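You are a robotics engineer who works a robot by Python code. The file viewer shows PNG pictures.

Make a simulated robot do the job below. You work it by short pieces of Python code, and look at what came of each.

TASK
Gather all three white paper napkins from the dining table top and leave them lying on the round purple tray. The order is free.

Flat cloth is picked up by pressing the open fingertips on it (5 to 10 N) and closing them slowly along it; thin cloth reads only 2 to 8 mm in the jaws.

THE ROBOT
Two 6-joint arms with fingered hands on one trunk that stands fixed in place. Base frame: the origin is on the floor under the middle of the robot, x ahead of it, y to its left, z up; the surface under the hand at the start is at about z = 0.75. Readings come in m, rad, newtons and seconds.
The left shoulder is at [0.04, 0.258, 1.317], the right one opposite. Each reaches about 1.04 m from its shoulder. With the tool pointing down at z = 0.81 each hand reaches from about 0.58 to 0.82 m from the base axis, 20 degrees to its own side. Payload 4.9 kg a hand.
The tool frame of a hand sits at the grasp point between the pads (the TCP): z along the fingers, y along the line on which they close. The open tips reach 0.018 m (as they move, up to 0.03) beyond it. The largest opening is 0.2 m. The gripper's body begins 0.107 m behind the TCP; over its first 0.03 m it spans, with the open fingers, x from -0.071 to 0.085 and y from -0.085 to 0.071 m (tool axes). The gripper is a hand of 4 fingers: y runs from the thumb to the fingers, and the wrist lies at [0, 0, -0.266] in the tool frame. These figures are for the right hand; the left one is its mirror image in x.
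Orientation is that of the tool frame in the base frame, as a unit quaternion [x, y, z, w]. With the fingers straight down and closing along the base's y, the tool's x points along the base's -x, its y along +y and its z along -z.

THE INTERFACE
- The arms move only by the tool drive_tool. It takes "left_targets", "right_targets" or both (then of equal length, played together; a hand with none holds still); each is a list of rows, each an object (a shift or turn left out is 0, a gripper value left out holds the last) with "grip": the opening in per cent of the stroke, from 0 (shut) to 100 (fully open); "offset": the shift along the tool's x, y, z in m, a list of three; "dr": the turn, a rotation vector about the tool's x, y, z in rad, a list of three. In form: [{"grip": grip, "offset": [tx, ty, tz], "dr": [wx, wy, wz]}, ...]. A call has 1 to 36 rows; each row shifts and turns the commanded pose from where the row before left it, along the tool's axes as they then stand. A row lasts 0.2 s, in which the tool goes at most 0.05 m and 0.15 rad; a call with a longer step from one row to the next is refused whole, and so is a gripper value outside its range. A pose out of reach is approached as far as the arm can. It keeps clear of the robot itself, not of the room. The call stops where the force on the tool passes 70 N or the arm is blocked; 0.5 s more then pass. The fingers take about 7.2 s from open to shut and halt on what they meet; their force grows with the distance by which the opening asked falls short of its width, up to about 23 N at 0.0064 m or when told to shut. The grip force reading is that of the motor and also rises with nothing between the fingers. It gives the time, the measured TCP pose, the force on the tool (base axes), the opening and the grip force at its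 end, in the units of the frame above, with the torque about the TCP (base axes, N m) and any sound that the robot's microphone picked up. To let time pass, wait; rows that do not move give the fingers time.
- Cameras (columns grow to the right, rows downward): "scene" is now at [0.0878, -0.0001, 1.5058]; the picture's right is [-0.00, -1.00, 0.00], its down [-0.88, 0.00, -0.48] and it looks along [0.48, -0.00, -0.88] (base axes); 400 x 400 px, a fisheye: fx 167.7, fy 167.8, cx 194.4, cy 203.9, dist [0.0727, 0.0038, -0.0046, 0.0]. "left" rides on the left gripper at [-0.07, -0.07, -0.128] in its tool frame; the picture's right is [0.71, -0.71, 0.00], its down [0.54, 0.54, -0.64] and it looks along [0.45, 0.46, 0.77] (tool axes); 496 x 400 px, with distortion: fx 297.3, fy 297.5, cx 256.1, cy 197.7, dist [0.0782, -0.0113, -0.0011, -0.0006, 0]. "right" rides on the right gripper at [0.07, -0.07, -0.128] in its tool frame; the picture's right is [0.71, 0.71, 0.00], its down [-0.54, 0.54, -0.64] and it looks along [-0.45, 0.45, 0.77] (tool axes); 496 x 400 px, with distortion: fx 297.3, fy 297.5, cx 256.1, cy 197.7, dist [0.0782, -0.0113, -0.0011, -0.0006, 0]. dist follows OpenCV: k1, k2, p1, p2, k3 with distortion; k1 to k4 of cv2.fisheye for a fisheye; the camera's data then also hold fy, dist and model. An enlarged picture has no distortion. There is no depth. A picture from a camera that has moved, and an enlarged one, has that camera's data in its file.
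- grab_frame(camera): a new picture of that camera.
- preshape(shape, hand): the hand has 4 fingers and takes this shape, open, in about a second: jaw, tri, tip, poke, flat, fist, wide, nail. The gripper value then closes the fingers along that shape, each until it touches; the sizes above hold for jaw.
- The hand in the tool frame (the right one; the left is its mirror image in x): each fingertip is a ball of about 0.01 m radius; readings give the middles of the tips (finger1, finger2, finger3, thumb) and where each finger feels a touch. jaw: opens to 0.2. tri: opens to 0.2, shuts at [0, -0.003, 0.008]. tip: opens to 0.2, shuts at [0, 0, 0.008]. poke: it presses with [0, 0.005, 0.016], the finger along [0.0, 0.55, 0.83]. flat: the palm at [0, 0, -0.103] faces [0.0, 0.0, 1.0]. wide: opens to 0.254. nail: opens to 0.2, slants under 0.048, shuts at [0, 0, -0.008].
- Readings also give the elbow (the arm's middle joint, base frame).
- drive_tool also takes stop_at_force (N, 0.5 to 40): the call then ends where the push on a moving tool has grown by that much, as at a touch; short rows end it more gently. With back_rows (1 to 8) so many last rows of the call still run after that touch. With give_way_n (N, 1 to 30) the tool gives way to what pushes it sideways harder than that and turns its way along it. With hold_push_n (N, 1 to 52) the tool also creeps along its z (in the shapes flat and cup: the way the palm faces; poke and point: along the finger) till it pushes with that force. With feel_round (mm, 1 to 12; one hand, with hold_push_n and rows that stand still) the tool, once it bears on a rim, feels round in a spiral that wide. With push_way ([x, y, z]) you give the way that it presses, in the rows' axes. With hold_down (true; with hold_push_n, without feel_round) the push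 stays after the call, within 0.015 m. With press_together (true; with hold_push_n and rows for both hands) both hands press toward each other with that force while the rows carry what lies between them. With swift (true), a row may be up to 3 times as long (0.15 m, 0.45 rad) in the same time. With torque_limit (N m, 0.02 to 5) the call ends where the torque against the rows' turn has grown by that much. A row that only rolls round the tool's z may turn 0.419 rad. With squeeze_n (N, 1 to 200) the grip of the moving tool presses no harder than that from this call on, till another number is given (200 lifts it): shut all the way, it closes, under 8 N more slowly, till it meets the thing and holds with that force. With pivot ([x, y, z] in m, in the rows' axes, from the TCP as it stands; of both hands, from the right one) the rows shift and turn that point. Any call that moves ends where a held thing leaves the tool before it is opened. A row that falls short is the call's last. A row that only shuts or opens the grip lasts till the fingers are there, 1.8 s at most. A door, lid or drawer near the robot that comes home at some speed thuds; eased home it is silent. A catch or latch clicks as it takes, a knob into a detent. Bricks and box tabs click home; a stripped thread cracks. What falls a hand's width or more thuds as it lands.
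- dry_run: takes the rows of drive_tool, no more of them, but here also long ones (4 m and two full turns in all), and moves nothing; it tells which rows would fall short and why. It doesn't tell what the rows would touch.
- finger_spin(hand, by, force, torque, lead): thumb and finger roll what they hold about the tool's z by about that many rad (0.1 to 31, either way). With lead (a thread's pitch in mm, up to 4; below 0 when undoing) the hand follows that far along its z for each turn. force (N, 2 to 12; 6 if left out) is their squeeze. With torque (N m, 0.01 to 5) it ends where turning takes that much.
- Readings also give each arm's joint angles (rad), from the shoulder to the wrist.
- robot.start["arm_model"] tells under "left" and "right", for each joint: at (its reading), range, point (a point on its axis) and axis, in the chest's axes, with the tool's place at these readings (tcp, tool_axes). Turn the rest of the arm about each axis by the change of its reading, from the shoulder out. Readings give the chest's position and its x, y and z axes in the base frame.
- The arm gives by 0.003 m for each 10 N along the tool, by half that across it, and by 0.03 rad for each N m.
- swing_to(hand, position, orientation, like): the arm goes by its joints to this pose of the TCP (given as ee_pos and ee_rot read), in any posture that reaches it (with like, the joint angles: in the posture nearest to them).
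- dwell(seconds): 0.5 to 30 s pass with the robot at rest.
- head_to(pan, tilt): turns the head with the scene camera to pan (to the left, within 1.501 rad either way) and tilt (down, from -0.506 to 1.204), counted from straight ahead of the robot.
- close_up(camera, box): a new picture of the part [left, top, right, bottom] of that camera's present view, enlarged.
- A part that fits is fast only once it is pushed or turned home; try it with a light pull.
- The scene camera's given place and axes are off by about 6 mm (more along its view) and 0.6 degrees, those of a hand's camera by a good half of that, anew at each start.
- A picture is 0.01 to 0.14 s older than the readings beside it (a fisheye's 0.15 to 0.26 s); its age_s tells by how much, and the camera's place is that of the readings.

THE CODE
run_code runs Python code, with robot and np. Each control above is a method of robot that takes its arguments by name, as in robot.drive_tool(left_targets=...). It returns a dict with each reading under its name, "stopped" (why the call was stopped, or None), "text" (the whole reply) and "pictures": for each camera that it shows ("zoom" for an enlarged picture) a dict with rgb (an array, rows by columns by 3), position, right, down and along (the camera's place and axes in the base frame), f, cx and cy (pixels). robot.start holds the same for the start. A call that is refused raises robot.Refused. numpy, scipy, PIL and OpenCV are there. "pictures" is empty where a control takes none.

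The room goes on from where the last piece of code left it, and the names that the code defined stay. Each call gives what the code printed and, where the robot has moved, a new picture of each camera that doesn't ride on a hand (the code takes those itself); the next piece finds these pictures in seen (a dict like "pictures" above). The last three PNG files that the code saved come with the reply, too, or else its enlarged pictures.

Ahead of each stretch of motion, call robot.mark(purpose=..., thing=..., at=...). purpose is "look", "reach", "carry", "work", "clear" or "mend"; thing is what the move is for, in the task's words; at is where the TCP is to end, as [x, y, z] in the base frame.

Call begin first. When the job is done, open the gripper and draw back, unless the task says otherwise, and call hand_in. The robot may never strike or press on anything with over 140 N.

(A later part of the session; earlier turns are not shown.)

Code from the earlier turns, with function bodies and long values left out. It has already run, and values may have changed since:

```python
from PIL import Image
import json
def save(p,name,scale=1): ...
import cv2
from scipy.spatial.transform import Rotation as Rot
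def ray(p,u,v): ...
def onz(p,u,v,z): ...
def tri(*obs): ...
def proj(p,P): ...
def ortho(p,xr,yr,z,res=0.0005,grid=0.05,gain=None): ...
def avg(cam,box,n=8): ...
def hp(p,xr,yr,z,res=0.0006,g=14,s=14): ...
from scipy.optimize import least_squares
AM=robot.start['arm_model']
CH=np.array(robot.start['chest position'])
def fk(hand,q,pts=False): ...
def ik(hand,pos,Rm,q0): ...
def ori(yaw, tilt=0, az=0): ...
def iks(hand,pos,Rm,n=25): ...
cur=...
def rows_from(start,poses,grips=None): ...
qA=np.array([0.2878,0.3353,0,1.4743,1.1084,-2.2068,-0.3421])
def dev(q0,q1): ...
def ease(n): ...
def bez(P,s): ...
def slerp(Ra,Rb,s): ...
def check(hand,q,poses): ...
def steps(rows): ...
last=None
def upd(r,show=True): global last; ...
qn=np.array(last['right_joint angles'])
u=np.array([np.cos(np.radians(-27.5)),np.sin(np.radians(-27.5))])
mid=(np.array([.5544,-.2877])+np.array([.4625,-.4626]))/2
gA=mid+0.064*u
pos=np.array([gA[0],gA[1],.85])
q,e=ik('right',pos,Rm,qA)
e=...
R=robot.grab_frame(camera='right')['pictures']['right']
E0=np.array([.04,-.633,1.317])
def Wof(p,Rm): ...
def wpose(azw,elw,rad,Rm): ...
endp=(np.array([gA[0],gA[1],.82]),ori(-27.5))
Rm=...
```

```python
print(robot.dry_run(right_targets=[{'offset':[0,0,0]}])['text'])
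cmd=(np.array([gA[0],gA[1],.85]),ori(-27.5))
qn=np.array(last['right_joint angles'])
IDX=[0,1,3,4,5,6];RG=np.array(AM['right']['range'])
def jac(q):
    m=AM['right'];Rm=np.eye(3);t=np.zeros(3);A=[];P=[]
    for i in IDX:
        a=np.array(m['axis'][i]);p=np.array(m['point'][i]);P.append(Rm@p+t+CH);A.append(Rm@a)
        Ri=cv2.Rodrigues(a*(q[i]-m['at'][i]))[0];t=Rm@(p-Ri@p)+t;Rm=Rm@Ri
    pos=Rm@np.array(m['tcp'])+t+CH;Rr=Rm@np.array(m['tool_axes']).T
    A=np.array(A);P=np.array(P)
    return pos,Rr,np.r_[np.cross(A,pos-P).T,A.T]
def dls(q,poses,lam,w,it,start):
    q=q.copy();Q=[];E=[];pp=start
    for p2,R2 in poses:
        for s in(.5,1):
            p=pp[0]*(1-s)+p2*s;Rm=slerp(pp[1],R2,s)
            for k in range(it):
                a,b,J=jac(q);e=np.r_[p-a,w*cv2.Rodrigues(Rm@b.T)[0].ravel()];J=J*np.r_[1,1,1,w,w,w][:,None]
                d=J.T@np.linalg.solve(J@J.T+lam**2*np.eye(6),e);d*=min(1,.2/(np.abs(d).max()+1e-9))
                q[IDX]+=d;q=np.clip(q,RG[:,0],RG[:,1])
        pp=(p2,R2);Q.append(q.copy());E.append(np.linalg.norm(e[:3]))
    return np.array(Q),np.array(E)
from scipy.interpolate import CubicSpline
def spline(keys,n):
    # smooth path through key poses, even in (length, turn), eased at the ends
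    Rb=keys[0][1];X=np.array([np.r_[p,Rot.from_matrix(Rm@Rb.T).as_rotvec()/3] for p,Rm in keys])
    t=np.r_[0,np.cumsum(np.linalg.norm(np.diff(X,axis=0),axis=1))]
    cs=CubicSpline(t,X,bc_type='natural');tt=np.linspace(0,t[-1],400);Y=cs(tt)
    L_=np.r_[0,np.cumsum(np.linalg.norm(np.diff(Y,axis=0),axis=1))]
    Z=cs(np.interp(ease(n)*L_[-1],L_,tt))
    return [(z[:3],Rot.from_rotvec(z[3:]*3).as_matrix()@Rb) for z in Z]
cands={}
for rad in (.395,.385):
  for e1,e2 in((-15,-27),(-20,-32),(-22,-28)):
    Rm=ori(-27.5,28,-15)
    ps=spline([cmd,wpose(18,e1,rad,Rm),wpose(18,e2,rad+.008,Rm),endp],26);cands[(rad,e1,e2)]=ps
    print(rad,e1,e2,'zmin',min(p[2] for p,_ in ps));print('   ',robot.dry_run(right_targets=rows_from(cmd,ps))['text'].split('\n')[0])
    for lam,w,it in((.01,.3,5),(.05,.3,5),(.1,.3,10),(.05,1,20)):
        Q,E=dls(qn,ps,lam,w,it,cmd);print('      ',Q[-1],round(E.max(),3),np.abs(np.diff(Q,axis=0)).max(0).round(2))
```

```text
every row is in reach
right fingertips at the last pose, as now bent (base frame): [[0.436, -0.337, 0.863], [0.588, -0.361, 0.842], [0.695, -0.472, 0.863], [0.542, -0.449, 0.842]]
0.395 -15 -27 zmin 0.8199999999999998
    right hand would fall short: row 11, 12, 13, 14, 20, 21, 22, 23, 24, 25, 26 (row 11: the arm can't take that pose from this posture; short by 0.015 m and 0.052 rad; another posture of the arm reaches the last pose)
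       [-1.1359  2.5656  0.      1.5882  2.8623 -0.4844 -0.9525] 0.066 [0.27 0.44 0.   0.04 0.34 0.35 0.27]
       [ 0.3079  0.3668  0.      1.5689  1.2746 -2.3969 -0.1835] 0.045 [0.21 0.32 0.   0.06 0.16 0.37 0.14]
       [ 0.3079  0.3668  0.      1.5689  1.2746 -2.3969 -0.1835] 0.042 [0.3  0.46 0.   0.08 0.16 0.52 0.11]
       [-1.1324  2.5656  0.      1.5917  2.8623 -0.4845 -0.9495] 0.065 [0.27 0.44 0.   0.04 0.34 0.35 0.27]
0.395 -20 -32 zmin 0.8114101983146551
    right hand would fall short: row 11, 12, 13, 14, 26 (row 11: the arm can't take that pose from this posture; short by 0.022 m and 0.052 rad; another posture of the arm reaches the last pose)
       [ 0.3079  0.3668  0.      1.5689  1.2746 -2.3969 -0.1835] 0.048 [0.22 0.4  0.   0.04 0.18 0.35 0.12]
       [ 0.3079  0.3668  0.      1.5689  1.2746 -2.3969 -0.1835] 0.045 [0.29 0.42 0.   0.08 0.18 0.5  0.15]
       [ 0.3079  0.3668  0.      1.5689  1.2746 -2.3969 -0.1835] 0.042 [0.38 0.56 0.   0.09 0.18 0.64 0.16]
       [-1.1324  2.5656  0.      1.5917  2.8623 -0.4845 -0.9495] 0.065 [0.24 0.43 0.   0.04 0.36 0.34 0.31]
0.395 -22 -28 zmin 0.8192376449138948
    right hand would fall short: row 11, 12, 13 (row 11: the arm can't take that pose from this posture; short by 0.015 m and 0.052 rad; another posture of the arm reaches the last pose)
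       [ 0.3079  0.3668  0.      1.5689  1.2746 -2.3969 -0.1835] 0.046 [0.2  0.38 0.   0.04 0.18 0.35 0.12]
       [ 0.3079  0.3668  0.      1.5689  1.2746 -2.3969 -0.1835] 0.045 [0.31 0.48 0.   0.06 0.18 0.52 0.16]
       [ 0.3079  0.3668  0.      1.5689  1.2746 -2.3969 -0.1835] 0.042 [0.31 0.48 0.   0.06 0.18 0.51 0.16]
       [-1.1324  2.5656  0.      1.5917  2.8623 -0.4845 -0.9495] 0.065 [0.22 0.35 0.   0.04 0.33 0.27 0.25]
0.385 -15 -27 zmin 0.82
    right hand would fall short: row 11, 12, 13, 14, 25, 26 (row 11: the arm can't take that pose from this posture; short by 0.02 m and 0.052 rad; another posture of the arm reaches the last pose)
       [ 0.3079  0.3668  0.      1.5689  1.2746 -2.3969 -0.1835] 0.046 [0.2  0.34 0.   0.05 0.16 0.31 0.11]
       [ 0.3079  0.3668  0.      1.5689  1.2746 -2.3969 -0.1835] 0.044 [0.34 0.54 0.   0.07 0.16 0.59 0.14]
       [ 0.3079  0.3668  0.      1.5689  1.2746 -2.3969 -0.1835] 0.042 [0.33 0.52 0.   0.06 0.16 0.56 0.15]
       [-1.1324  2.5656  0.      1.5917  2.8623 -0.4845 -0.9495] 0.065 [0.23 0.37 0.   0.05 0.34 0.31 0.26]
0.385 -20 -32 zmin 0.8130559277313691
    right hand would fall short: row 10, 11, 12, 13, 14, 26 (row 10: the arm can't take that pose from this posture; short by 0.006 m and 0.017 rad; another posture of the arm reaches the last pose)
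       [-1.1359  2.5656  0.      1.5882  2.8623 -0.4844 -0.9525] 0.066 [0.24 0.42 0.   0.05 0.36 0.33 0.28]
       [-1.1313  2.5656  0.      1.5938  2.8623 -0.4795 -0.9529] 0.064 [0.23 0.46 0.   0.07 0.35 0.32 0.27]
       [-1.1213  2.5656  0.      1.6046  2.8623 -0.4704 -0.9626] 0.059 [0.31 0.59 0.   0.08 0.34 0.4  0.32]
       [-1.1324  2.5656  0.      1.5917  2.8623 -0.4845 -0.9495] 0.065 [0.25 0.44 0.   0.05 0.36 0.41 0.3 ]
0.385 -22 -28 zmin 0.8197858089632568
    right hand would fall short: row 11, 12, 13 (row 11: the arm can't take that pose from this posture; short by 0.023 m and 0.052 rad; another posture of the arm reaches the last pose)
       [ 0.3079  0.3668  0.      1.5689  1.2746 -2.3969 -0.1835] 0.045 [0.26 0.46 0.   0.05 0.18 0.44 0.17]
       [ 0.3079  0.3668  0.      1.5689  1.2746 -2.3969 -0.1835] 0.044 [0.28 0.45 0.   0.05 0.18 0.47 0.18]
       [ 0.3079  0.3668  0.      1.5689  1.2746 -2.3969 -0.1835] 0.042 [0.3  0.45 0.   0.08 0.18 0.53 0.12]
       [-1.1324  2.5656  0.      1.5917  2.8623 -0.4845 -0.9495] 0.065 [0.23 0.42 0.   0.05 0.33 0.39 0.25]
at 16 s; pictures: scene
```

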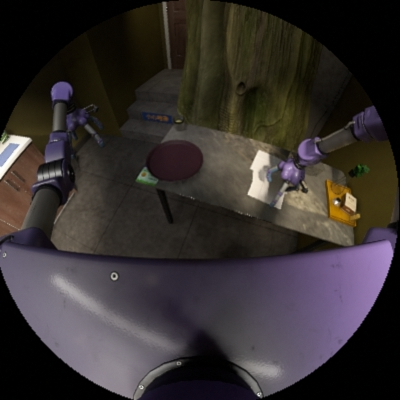

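```python
def cross_seg(qs,half,pen,n=5):
    # joint path through q2=pi/2 that runs square to the self-motion there; wrist pushed pen inward
    p,Rm,J=jac(qs);U,S,Vt=np.linalg.svd(J);nv=Vt[-1];e2=np.eye(6)[1];t=e2-(e2@nv)*nv;t/=t[1]
    out=[]
    for s in np.linspace(half[0],-half[1],n):
        q=qs.copy();q[IDX]+=s*t;p,Rm,P=fk('right',q,True);d=P[3]-P[5];d/=np.linalg.norm(d)
        out.append((p+pen*d,Rot.from_matrix(Rm).as_matrix()))
    return out,t,S
def qsing(q1,q4,Rm):
    def f(x):
        q=np.array([q1,np.pi/2,0,q4,*x]);return Rot.from_matrix(fk('right',q)[1]@Rm.T).as_rotvec()
    s=least_squares(f,[1.8,-1.2,-.4]);return np.array([q1,np.pi/2,0,q4,*s.x])
cands={}
for q1,q4,tilt in((-.2,2.05,30),(-.25,2.0,25),(-.1,2.1,30)):
  for pen in(.002,.005,.008):
    qs=qsing(q1,q4,ori(-27.5,tilt,10));seg,t,S=cross_seg(qs,(.12,.36),pen,4)
    ps=spline([cmd]+seg+[endp],30);cands[(q1,pen)]=ps
    print(qs,pen,t,S[-1].round(4),seg[0][0],seg[-1][0],seg[-1][1][:,2]);rows=rows_from(cmd,ps);steps(rows);print('   ',robot.dry_run(right_targets=rows)['text'].split('\n')[0])
    for lam,w,it in((.003,.3,5),(.01,.3,5),(.05,.3,5),(.1,.3,10),(.05,1,20),(.02,1,3)):
        Q,E=dls(qn,ps,lam,w,it,cmd);print('      ',Q[-1][1].round(2),np.abs(np.diff(Q,axis=0)).max().round(2),end='')
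    print()
```

```text
[-0.2     1.5708  0.      2.05    1.563  -1.0535 -0.2361] 0.002 [ 0.366   1.     -0.0001 -0.0568 -0.7303 -0.0068] 0.0 [ 0.5689 -0.4953  1.0503] [ 0.5369 -0.3441  0.9265] [ 0.5457  0.4527 -0.7051]
n 30 max 0.029353149726289197 0.11022164887531614
    right hand would fall short: row 11, 12 (row 11: the arm can't take that pose from this posture; short by 0.003 m and 0.017 rad; another posture of the arm reaches the last pose)
       0.37 0.33       0.37 0.34       0.37 0.32       0.37 0.33       0.37 0.33       0.37 0.33
[-0.2     1.5708  0.      2.05    1.563  -1.0535 -0.2361] 0.005 [ 0.366   1.     -0.0001 -0.0568 -0.7303 -0.0068] 0.0 [ 0.5662 -0.4964  1.0509] [ 0.5342 -0.3452  0.927 ] [ 0.5457  0.4527 -0.7051]
n 30 max 0.029448839427993315 0.11032588790130966
    right hand would fall short: row 11, 13, 16, 17, 18 (row 11: the arm can't take that pose from this posture; short by 0.006 m and 0.052 rad; another posture of the arm reaches the last pose)
       0.37 0.41       0.37 0.4       0.37 0.34       0.37 0.36       0.37 0.33       0.37 0.33
[-0.2     1.5708  0.      2.05    1.563  -1.0535 -0.2361] 0.008 [ 0.366   1.     -0.0001 -0.0568 -0.7303 -0.0068] 0.0 [ 0.5635 -0.4976  1.0515] [ 0.5314 -0.3463  0.9276] [ 0.5457  0.4527 -0.7051]
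n 30 max 0.029547762185769228 0.11043719148617415
    right hand would fall short: row 11, 12, 17 (row 11: the arm can't take that pose from this posture; short by 0.008 m and 0.07 rad; another posture of the arm reaches the last pose)
       2.57 1.21       0.37 0.37       0.37 0.38       0.37 0.41       0.37 0.35       0.37 0.35
[-0.25    1.5708  0.      2.      1.6175 -1.0837 -0.2965] 0.002 [ 0.3668  1.     -0.0001 -0.0939 -0.6971  0.0362] 0.0 [ 0.554  -0.5174  1.0212] [ 0.5118 -0.363   0.8863] [ 0.4752  0.4465 -0.7582]
n 30 max 0.028067729154691547 0.1016252523020404
    right hand would fall short: row 11 (row 11: the arm can't take that pose from this posture; short by 0.008 m and 0.035 rad; another posture of the arm reaches the last pose)
       0.37 0.39       0.37 0.33       0.37 0.33       0.37 0.34       0.37 0.33       0.37 0.33
[-0.25    1.5708  0.      2.      1.6175 -1.0837 -0.2965] 0.005 [ 0.3668  1.     -0.0001 -0.0939 -0.6971  0.0362] 0.0 [ 0.5513 -0.5184  1.0219] [ 0.509 -0.364  0.887] [ 0.4752  0.4465 -0.7582]
n 30 max 0.028201670994757042 0.10158651729349172
    right hand would fall short: row 11 (row 11: the arm can't take that pose from this posture; short by 0.012 m and 0.07 rad; another posture of the arm reaches the last pose)
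       2.57 1.24       0.37 0.37       0.37 0.37       0.37 0.38       0.37 0.36       0.37 0.36
[-0.25    1.5708  0.      2.      1.6175 -1.0837 -0.2965] 0.008 [ 0.3668  1.     -0.0001 -0.0939 -0.6971  0.0362] 0.0 [ 0.5485 -0.5194  1.0226] [ 0.5063 -0.3649  0.8877] [ 0.4752  0.4465 -0.7582]
n 30 max 0.028337922266151526 0.10154322472398031
    right hand would fall short: row 11, 16, 17, 18 (row 11: the arm can't take that pose from this posture; short by 0.015 m and 0.087 rad; another posture of the arm reaches the last pose)
       2.57 1.36       0.37 0.42       0.37 0.43       0.37 0.43       0.37 0.41       0.37 0.39
[-0.1     1.5708  0.      2.1     1.6314 -1.1719 -0.1689] 0.002 [ 0.3382  1.     -0.0001 -0.0582 -0.7363  0.0473] 0.0 [ 0.5624 -0.4801  1.0876] [ 0.5469 -0.3167  0.9786] [ 0.5318  0.4918 -0.6895]
n 30 max 0.03253091828419457 0.11589125514573503
    every row is in reach
       0.37 0.28       0.37 0.4       0.37 0.29       0.37 0.3       0.37 0.36       0.37 0.35
[-0.1     1.5708  0.      2.1     1.6314 -1.1719 -0.1689] 0.005 [ 0.3382  1.     -0.0001 -0.0582 -0.7363  0.0473] 0.0 [ 0.5597 -0.4814  1.0879] [ 0.5441 -0.318   0.9787] [ 0.5318  0.4918 -0.6895]
n 30 max 0.03258986389084908 0.11593117634314719
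    right hand would fall short: row 11, 12, 17 (row 11: the arm can't take that pose from this posture; short by 0.004 m and 0.035 rad; another posture of the arm reaches the last pose)
       0.37 0.3       0.37 0.36       0.37 0.3       0.37 0.32       0.37 0.36       0.37 0.37
[-0.1     1.5708  0.      2.1     1.6314 -1.1719 -0.1689] 0.008 [ 0.3382  1.     -0.0001 -0.0582 -0.7363  0.0473] 0.0 [ 0.557  -0.4827  1.0882] [ 0.5414 -0.3192  0.9789] [ 0.5318  0.4918 -0.6895]
n 30 max 0.032651792720953116 0.11597774113767563
    right hand would fall short: row 11, 12 (row 11: the arm can't take that pose from this posture; short by 0.006 m and 0.052 rad; another posture of the arm reaches the last pose)
       2.57 1.28       0.37 0.43       0.37 0.33       0.37 0.37       0.37 0.36       0.37 0.37
at 16 s; pictures: scene
```

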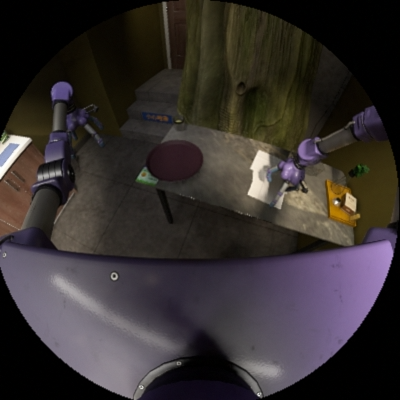

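```python
qs=qsing(-.17,2.06,ori(-27.5,26,5));seg,t,S=cross_seg(qs,(.12,.36),.002,4)
endm=(np.array([.548,-.36,.885]),ori(-27.5,27,35))
ps=spline([cmd]+seg+[endm],24)
Q,E=dls(qn,ps,.03,.3,6,cmd)
TIPS=np.array([[.146,0,-.013],[-.146,0,-.013],[0,.05,.008],[0,-.05,.008]])
for (p,Rm),q,e in zip(ps,Q,E): print(p,q.round(2),round(e,3),(p+TIPS@Rm.T)[:,2].min().round(3))
rows=rows_from(cmd,ps);steps(rows);print(robot.dry_run(right_targets=rows)['text'])
print(robot.dry_run(right_targets=rows_from(cmd,ps+[endp,(np.array([.7,-.2,.9]),ori(-27.5))]))['text'])
```

```text
[ 0.565  -0.4106  0.8604] [-1.03  2.57  0.    1.65  2.78 -0.52 -0.86] 0.045 0.852
[ 0.5646 -0.4185  0.8744] [-0.98  2.57  0.    1.69  2.67 -0.51 -0.8 ] 0.036 0.866
[ 0.5641 -0.4283  0.8916] [-0.93  2.57  0.    1.73  2.53 -0.51 -0.71] 0.025 0.883
[ 0.5636 -0.4396  0.9119] [-0.86  2.57  0.    1.78  2.37 -0.52 -0.6 ] 0.013 0.903
[ 0.5629 -0.4524  0.9347] [-0.79  2.56  0.    1.83  2.2  -0.55 -0.48] 0.0 0.92
[ 0.5621 -0.4664  0.96  ] [-0.7   2.48  0.    1.88  2.03 -0.6  -0.36] 0.0 0.937
[ 0.5611 -0.4812  0.9873] [-0.6   2.38  0.    1.93  1.88 -0.69 -0.27] 0.0 0.956
[ 0.5598 -0.4963  1.0164] [-0.48  2.24  0.    1.98  1.75 -0.81 -0.21] 0.0 0.976
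[ 0.5575 -0.5098  1.0465] [-0.31  2.02  0.    2.03  1.65 -1.01 -0.19] 0.0 0.996
[ 0.5528 -0.5026  1.0521] [-0.1   1.63  0.    2.06  1.6  -1.31 -0.19] 0.002 0.998
[ 0.5497 -0.4825  1.0317] [-0.11  1.57  0.    2.06  1.61 -1.29 -0.19] 0.003 0.983
[ 0.5468 -0.4615  1.0094] [-0.17  1.56  0.    2.06  1.61 -1.19 -0.19] 0.002 0.968
[ 0.5437 -0.4398  0.988 ] [-0.21  1.53  0.    2.06  1.62 -1.11 -0.2 ] 0.001 0.954
[ 0.54   -0.4179  0.9702] [-0.23  1.46  0.    2.06  1.62 -1.07 -0.21] 0.0 0.943
[ 0.5358 -0.3971  0.9576] [-0.26  1.43  0.    2.06  1.63 -1.   -0.21] 0.0 0.926
[ 0.5316 -0.3779  0.9482] [-0.31  1.42  0.    2.07  1.64 -0.89 -0.21] 0.0 0.914
[ 0.5277 -0.3595  0.9394] [-0.34  1.38  0.    2.07  1.65 -0.83 -0.21] 0.0 0.902
[ 0.5255 -0.3397  0.925 ] [-0.3   1.21  0.    2.06  1.63 -0.92 -0.21] 0.0 0.886
[ 0.5308 -0.3389  0.91  ] [-0.2   1.02  0.    2.03  1.58 -1.18 -0.22] 0.0 0.873
[ 0.5355 -0.3437  0.9021] [-0.14  0.92  0.    2.01  1.54 -1.34 -0.24] 0.0 0.867
[ 0.5396 -0.3487  0.8962] [-0.1   0.86  0.    1.99  1.51 -1.46 -0.26] 0.0 0.864
[ 0.5431 -0.3533  0.8914] [-0.06  0.81  0.    1.98  1.48 -1.55 -0.28] 0.0 0.861
[ 0.5459 -0.3571  0.8877] [-0.04  0.77  0.    1.97  1.45 -1.62 -0.3 ] 0.0 0.859
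[ 0.548 -0.36   0.885] [-0.02  0.74  0.    1.96  1.43 -1.66 -0.31] 0.0 0.858
n 24 max 0.03308977138499608 0.10505114739995938
every row is in reach
right fingertips at the last pose, as now bent (base frame): [[0.42, -0.292, 0.866], [0.57, -0.317, 0.898], [0.667, -0.435, 0.927], [0.532, -0.399, 0.858]]
right hand would fall short: row 11, 12 (row 11: the arm can't take that pose from this posture; short by 0.019 m and 0.07 rad; another posture of the arm reaches the last pose)
right fingertips at the last pose, as now bent (base frame): [[0.571, -0.132, 0.913], [0.723, -0.156, 0.892], [0.83, -0.267, 0.913], [0.677, -0.244, 0.892]]
at 16 s; pictures: scene
```

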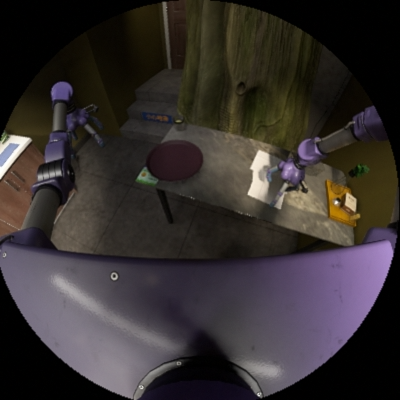

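```python
robot.mark(purpose='mend',thing='right elbow down, to reach the white paper napkins',at=endm[0].tolist())
r=upd(robot.drive_tool(right_targets=rows));cmd=ps[-1]
print(cmd[0],Rot.from_matrix(cmd[1]).as_quat())
```

```text
stopped: None
time_s: 21.9
right_ee_pos: [0.5489, -0.3619, 0.8826]
right_ee_rot: [0.231, 0.946, 0.171, 0.152]
right_ft_force: [0.8, 0.4, -0.3]
right_moment: [0.02, -0.01, -0.02]
right_gripper_width: 0.0804
right_gripper_force: 0.2
right_shape: tip
right_fingertips: [[0.1464, 0.0002, -0.0132], [-0.0002, 0.0486, 0.0084], [-0.1462, -0.0002, -0.0127], [0.0003, -0.0499, 0.0077]]
right_joint angles: [-0.019, 0.737, 0.0, 1.955, 1.426, -1.672, -0.316]
right_elbow: [0.0662, -0.5103, 1.0415]
right joints allow a turn about the tool's z of: [3.316, -2.618]
[ 0.548 -0.36   0.885] [0.2311 0.9445 0.1755 0.1539]
at 22 s; pictures: scene
```

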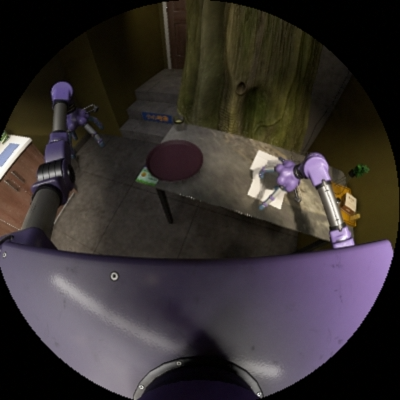

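```python
def cmdpose():
    t=robot.dry_run(right_targets=[{'offset':[0,0,0]}])['text'];B=np.array(json.loads(t.split('(base frame): ')[1].split('\n')[0]))
    A=np.array(last['right_fingertips']);Rm=Rot.align_vectors(B-B.mean(0),A-A.mean(0))[0].as_matrix()
    return B.mean(0)-Rm@A.mean(0),Rm
c=cmdpose();print(c[0],Rot.from_matrix(c[1]).as_quat())
def go(ps,grips=None,**kw):
    global cmd
    rows=rows_from(cmd,ps,grips);steps(rows)
    r=upd(robot.drive_tool(right_targets=rows,**kw));cmd=(np.array(ps[-1][0]),ps[-1][1]);return r
robot.mark(purpose='reach',thing='top white paper napkin',at=[gA[0],gA[1],.773])
ps=[(bez([cmd[0],[gA[0],gA[1],.86],[gA[0],gA[1],.792]],s),slerp(cmd[1],ori(-27.5),1-(1-s)**1.5)) for s in ease(8)]
go(ps);print(cur['right'][1])
R=robot.grab_frame(camera='right')['pictures']['right']; save(R,'r.png',2)
```

```text
[ 0.5473 -0.3621  0.883 ] [0.2301 0.945  0.174  0.1542]
n 8 max 0.017572338216441045 0.08968360604433076
stopped: None
time_s: 23.8
right_ee_pos: [0.5642, -0.4069, 0.7914]
right_ee_rot: [0.236, 0.972, -0.006, -0.002]
right_ft_force: [0.2, -0.3, 0.2]
right_moment: [0.01, -0.03, -0.02]
right_gripper_width: 0.0804
right_gripper_force: 0.1
right_shape: tip
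right_fingertips: [[0.1464, 0.0002, -0.0132], [-0.0002, 0.0486, 0.0084], [-0.1462, -0.0002, -0.0127], [0.0003, -0.0499, 0.0077]]
right_joint angles: [0.293, 0.353, 0.0, 1.518, 1.18, -2.3, -0.274]
right_elbow: [0.1742, -0.3881, 0.991]
right joints allow a turn about the tool's z of: [3.142, -2.618]
[[-0.8887  0.4585 -0.0067]
 [ 0.4586  0.8886 -0.0107]
 [ 0.0011 -0.0126 -0.9999]]
at 24 s; pictures: scene, r.png
```

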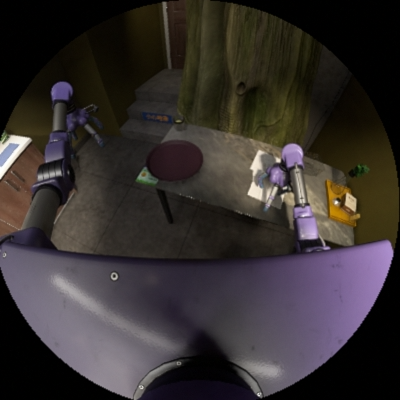

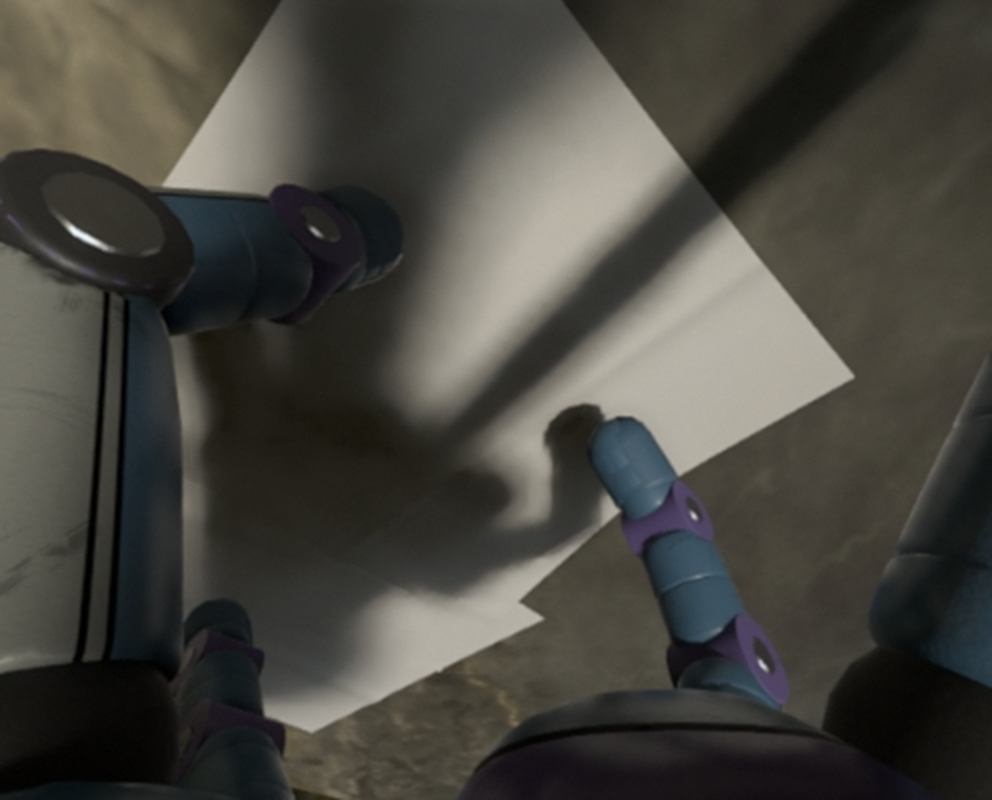

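```python
cmd=cur['right']
ps=[(np.array([gA[0],gA[1],z]),ori(-27.5)) for z in (.786,.781,.777,.774,.772,.770,.768,.766,.764,.762,.760)]
go(ps,stop_at_force=4);print(cur['right'][1])
R=robot.grab_frame(camera='right')['pictures']['right']; save(R,'r.png',2)
```

```text
n 11 max 0.005918558122805905 0.013144801033720902
stopped: stopped in row 8 (right hand): the force on the tool changed by as much as was asked; the commanded pose now lies on the row's line, as far along as the tool got
time_s: 26.0
right_ee_pos: [0.5642, -0.405, 0.7693]
right_ee_rot: [0.24, 0.971, 0.001, 0.001]
right_ft_force: [0.0, -0.4, 1.1]
right_moment: [0.08, -0.01, 0.02]
right_gripper_width: 0.081
right_gripper_force: 0.1
right_shape: tip
right_fingertips: [[0.1464, 0.0002, -0.0132], [-0.0002, 0.0486, 0.0084], [-0.1462, -0.0002, -0.0127], [0.0003, -0.0499, 0.0077]]
right_joint angles: [0.279, 0.34, 0.0, 1.484, 1.114, -2.204, -0.335]
right_elbow: [0.168, -0.3832, 0.99]
right joints allow a turn about the tool's z of: [3.316, -2.618]
stopped in row 8 (right hand): the force on the tool changed by as much as was asked; the commanded pose now lies on the row's line, as far along as the tool got
[[-0.8848  0.4659  0.0024]
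 [ 0.4659  0.8848  0.0015]
 [-0.0015  0.0024 -1.    ]]
at 26 s; pictures: scene, r.png
```

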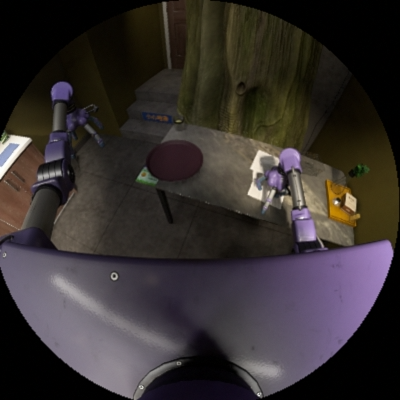

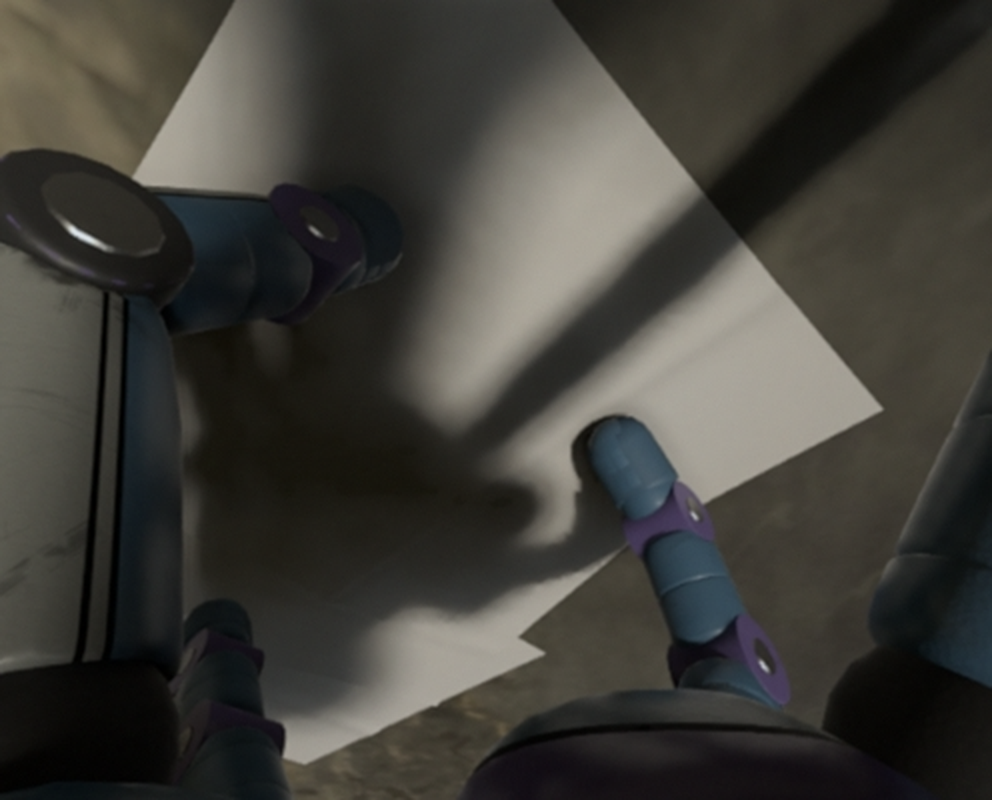

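```python
robot.mark(purpose='work',thing='pinch up the top white paper napkin',at=[gA[0],gA[1],.768])
def pinch(g0=40,F=7):
    rows=[{'grip':g0}]*3+[{'grip':float(g)} for g in np.arange(g0-2.5,6,-2.5)]+[{'grip':0}]*3
    return upd(robot.drive_tool(right_targets=rows,hold_push_n=F))
def look(box=None):
    global R,Z
    R=robot.grab_frame(camera='right')['pictures']['right']; save(R,'r.png',2)
    if box is None:
        c=proj(seen['scene'],cur['right'][0]-[0,0,.03])[0];box=[int(c[0]-45),int(c[1]-45),int(c[0]+45),int(c[1]+45)]
    Z=robot.close_up(camera='scene',box=box)['pictures']['zoom'];save(Z,'a.png',2)
pinch();look()
```

```text
stopped: stopped in row 13 (right hand): the held thing left the tool; the commanded pose is now the measured one
time_s: 33.2
right_ee_pos: [0.5644, -0.4065, 0.7647]
right_ee_rot: [0.24, 0.971, 0.001, 0.001]
right_ft_force: [0.0, -0.5, 0.5]
right_mean force: [-0.38, 0.05, 6.94]
right_moment: [-0.01, -0.02, 0.04]
right_gripper_width: 0.0181
right_gripper_force: 19.8
right_shape: tip
right_fingertips: [[0.1381, 0.0006, -0.0073], [0.0003, 0.0038, -0.0003], [-0.136, 0.0001, -0.0041], [0.0002, -0.0122, 0.002]]
right_joint angles: [0.278, 0.339, 0.0, 1.475, 1.098, -2.189, -0.349]
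right_elbow: [0.167, -0.3805, 0.9879]
right joints allow a turn about the tool's z of: [3.316, -2.618]
stopped in row 13 (right hand): the held thing left the tool; the commanded pose is now the measured one
at 34 s; pictures: scene, r.png, a.png
```

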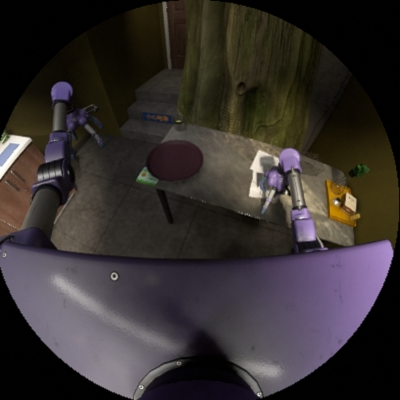

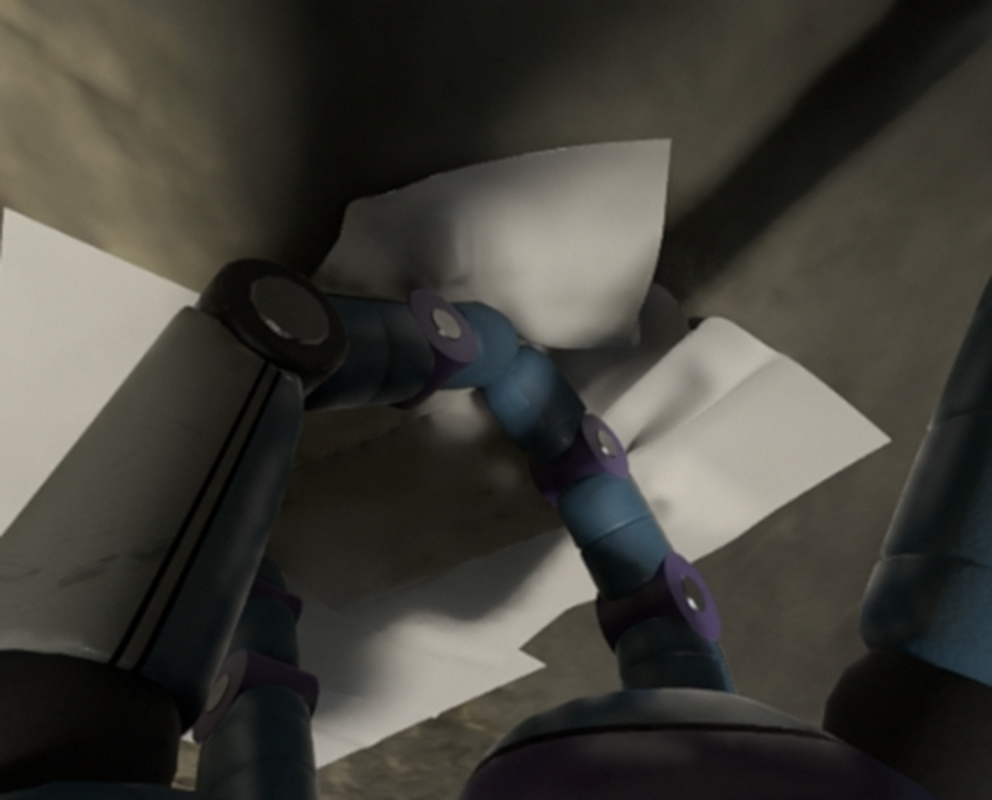

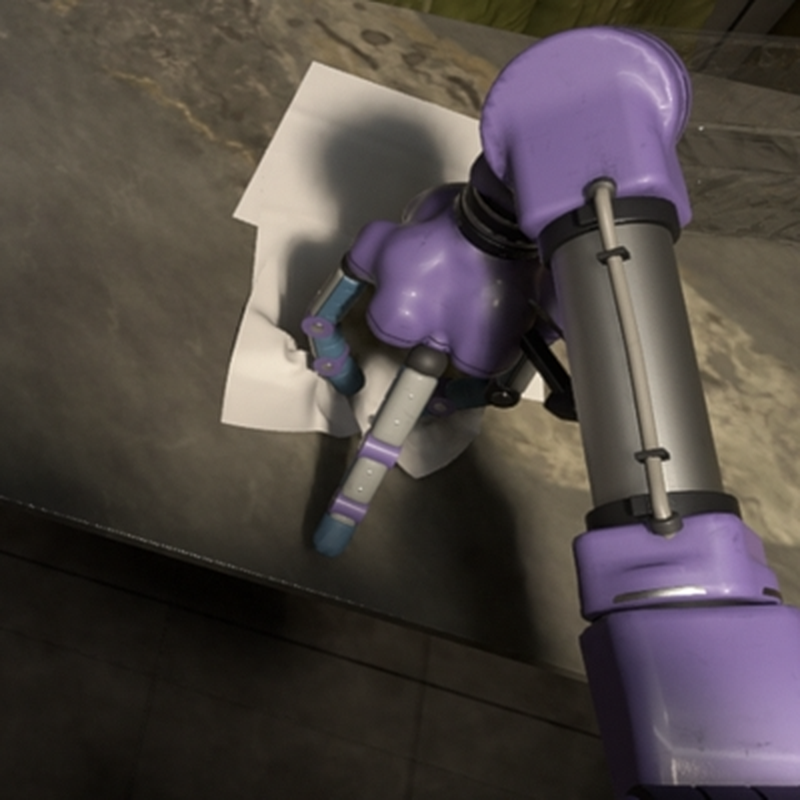

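```python
print(last['text'])
def gam(p,g=.6):
    q=dict(p);q['rgb']=np.clip(255*(p['rgb']/255.)**g,0,255).astype(np.uint8);return q
save(gam(avg('right',[190,120,350,250],4)),'b.png',2)
c=proj(seen['scene'],cur['right'][0])[0]
save(gam(avg('scene',[int(c[0]-24),int(c[1]-28),int(c[0]+24),int(c[1]+20)],4),.7),'a.png',2)
```

```text
time_s: 33.2
left_ee_pos: [0.7175, 0.5407, 1.0285]
left_ee_rot: [0.201, 0.98, -0.002, 0.0]
left_ft_force: [-0.1, 0.1, -1.2]
left_mean force: [-0.03, 0.09, 0.04]
left_moment: [0.0, 0.02, -0.02]
left_gripper_width: 0.2001
left_gripper_force: 0.0
left_shape: jaw
left_fingertips: [[-0.1096, 0.0005, 0.008], [-0.0008, 0.1101, 0.0083], [0.1104, 0.0, 0.0076], [0.0001, -0.11, 0.0083]]
left_joint angles: [1.091, 0.435, 0.0, 0.796, 1.182, -2.484, 1.822]
left_elbow: [0.355, 0.4166, 1.188]
right_ee_pos: [0.5644, -0.4065, 0.7647]
right_ee_rot: [0.24, 0.971, 0.001, 0.001]
right_ft_force: [0.0, -0.5, 0.5]
right_mean force: [-0.38, 0.05, 6.94]
right_moment: [-0.01, -0.02, 0.04]
right_gripper_width: 0.0181
right_gripper_force: 19.8
right_shape: tip
right_fingertips: [[0.1381, 0.0006, -0.0073], [0.0003, 0.0038, -0.0003], [-0.136, 0.0001, -0.0041], [0.0002, -0.0122, 0.002]]
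right_joint angles: [0.278, 0.339, 0.0, 1.475, 1.098, -2.189, -0.349]
right_elbow: [0.167, -0.3805, 0.9879]
right joints allow a turn about the tool's z of: [3.316, -2.618]
chest position: [-0.0, -0.0009, 1.3171]
chest axes: [[1.0, 0.0, -0.0001], [0.0, 1.0, 0.0001], [0.0001, -0.0001, 1.0]]
head pan, tilt: [-0.002, 1.072]
stopped in row 13 (right hand): the held thing left the tool; the commanded pose is now the measured one
at 34 s; pictures: b.png, a.png
```

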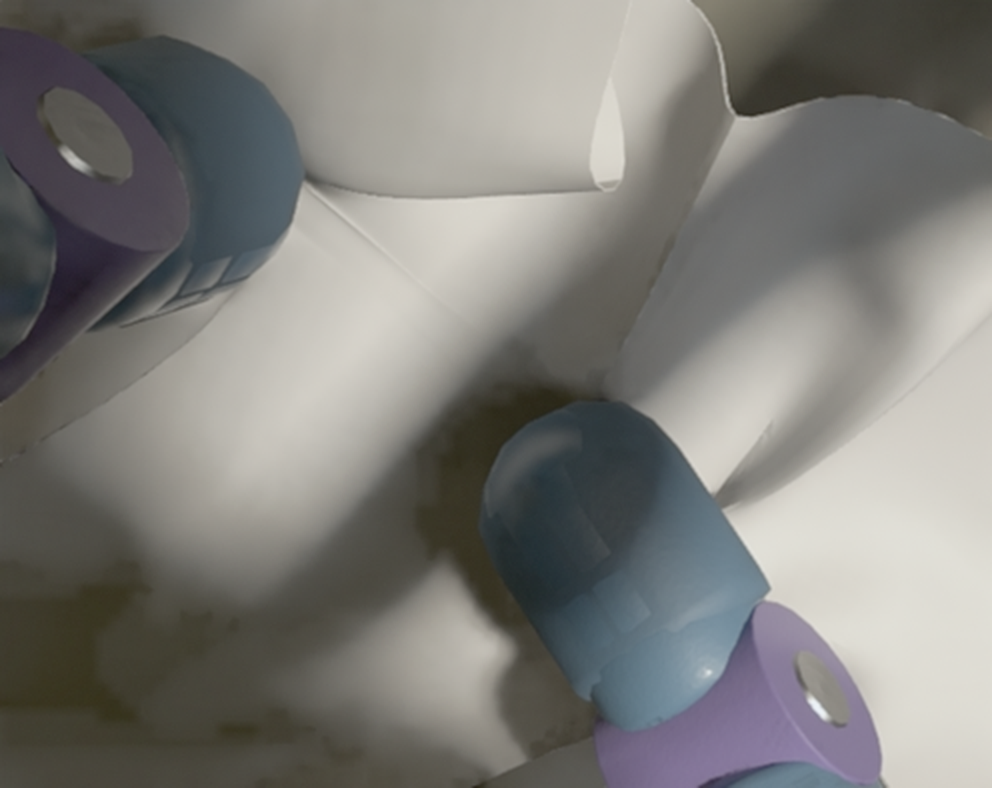

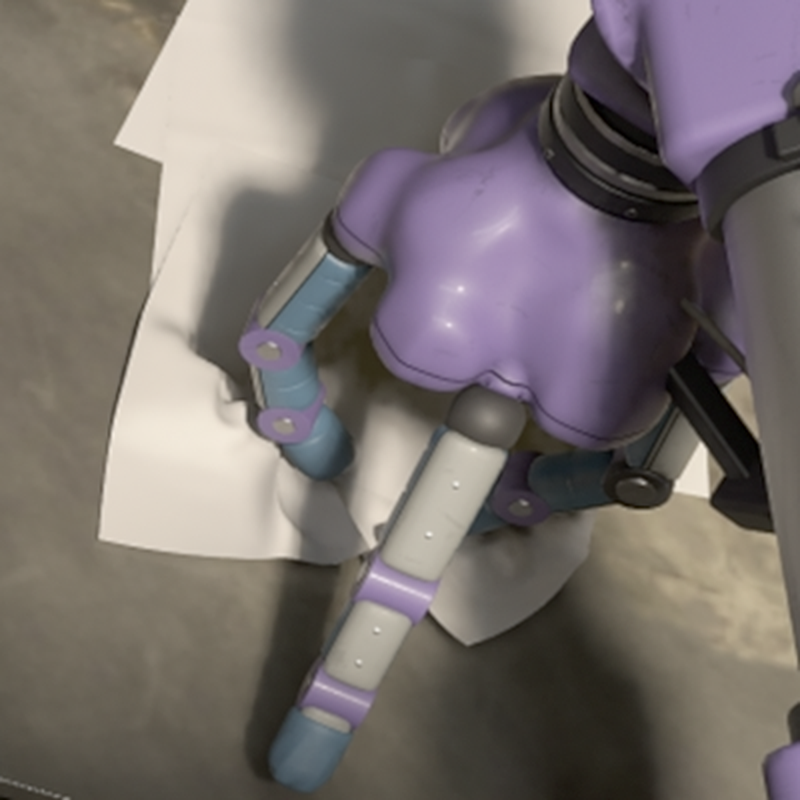

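```python
r=robot.grab_frame(camera='right');print(r['text']);R=r['pictures']['right'];save(gam(R),'r.png',2)
print(robot.dry_run(right_targets=[{'offset':[0,0,0]}])['text'])
zz=avg('right',[150,70,400,290],4);save(gam(zz,.8),'b.png',2)
```

```text
taken
every row is in reach
right fingertips at the last pose, as now bent (base frame): [[0.436, -0.338, 0.777], [0.576, -0.383, 0.757], [0.691, -0.473, 0.776], [0.552, -0.429, 0.757]]
at 34 s; pictures: scene, r.png, b.png
```

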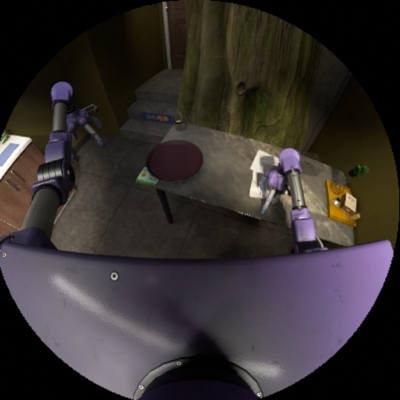

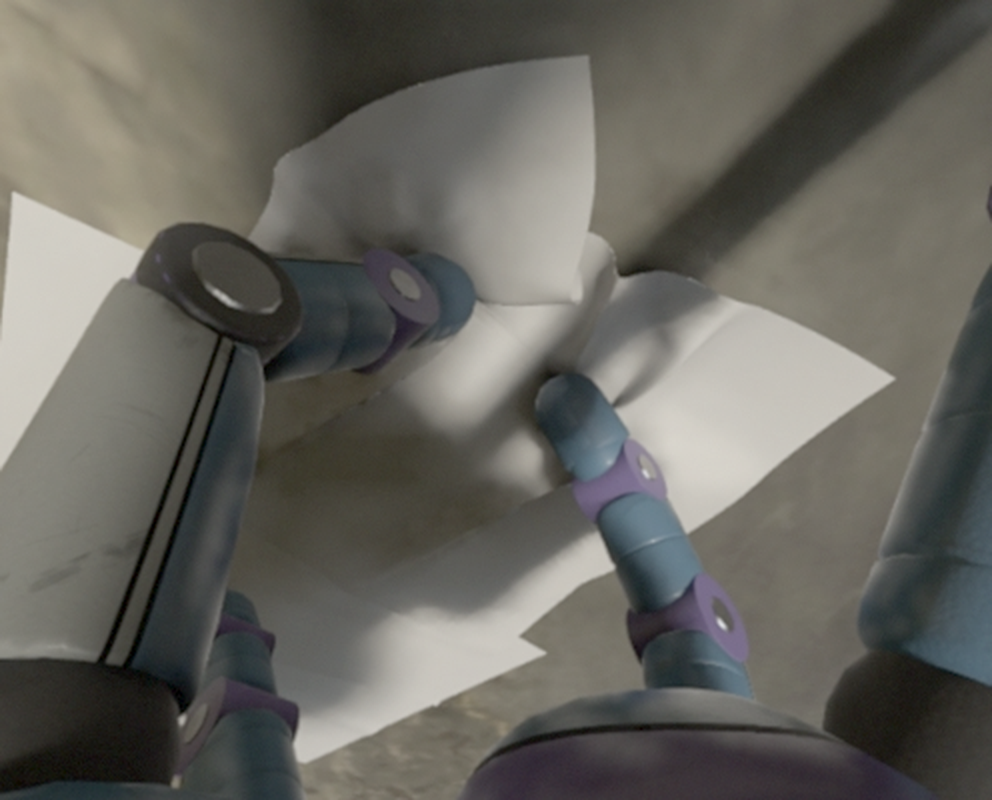

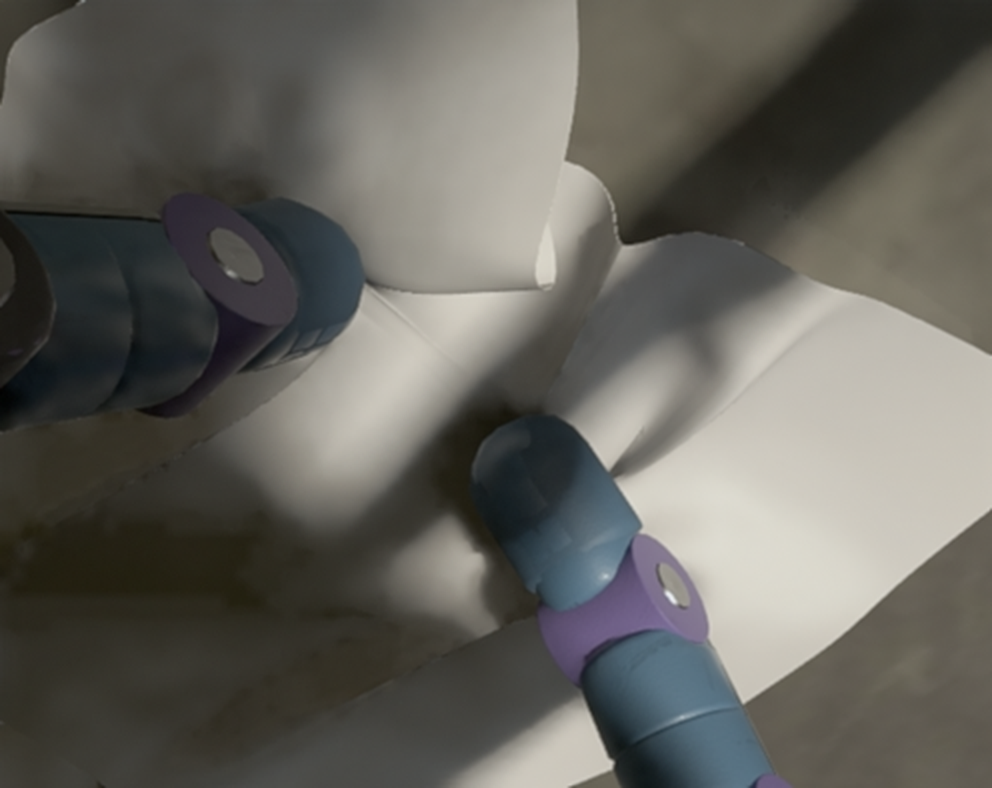

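```python
r=upd(robot.drive_tool(right_targets=[{'grip':0}]*5,hold_push_n=5,squeeze_n=7))
look()
save(gam(avg('right',[190,120,350,250],4)),'b.png',2)
```

```text
stopped: None
time_s: 40.8
right_ee_pos: [0.563, -0.4061, 0.77]
right_ee_rot: [0.24, 0.971, 0.001, 0.001]
right_ft_force: [0.9, 0.4, 3.0]
right_mean force: [-0.62, -0.06, 5.06]
right_moment: [-0.01, -0.06, -0.04]
right_gripper_width: 0.0317
right_gripper_force: 0.1
right_shape: tip
right_fingertips: [[0.145, -0.0003, -0.012], [0.0005, 0.0256, 0.0082], [-0.1433, -0.0001, -0.01], [-0.0001, -0.0259, 0.008]]
right_joint angles: [0.278, 0.342, 0.0, 1.485, 1.115, -2.204, -0.335]
right_elbow: [0.1694, -0.3831, 0.9869]
right joints allow a turn about the tool's z of: [3.316, -2.618]
at 41 s; pictures: scene, r.png, a.png, b.png
```

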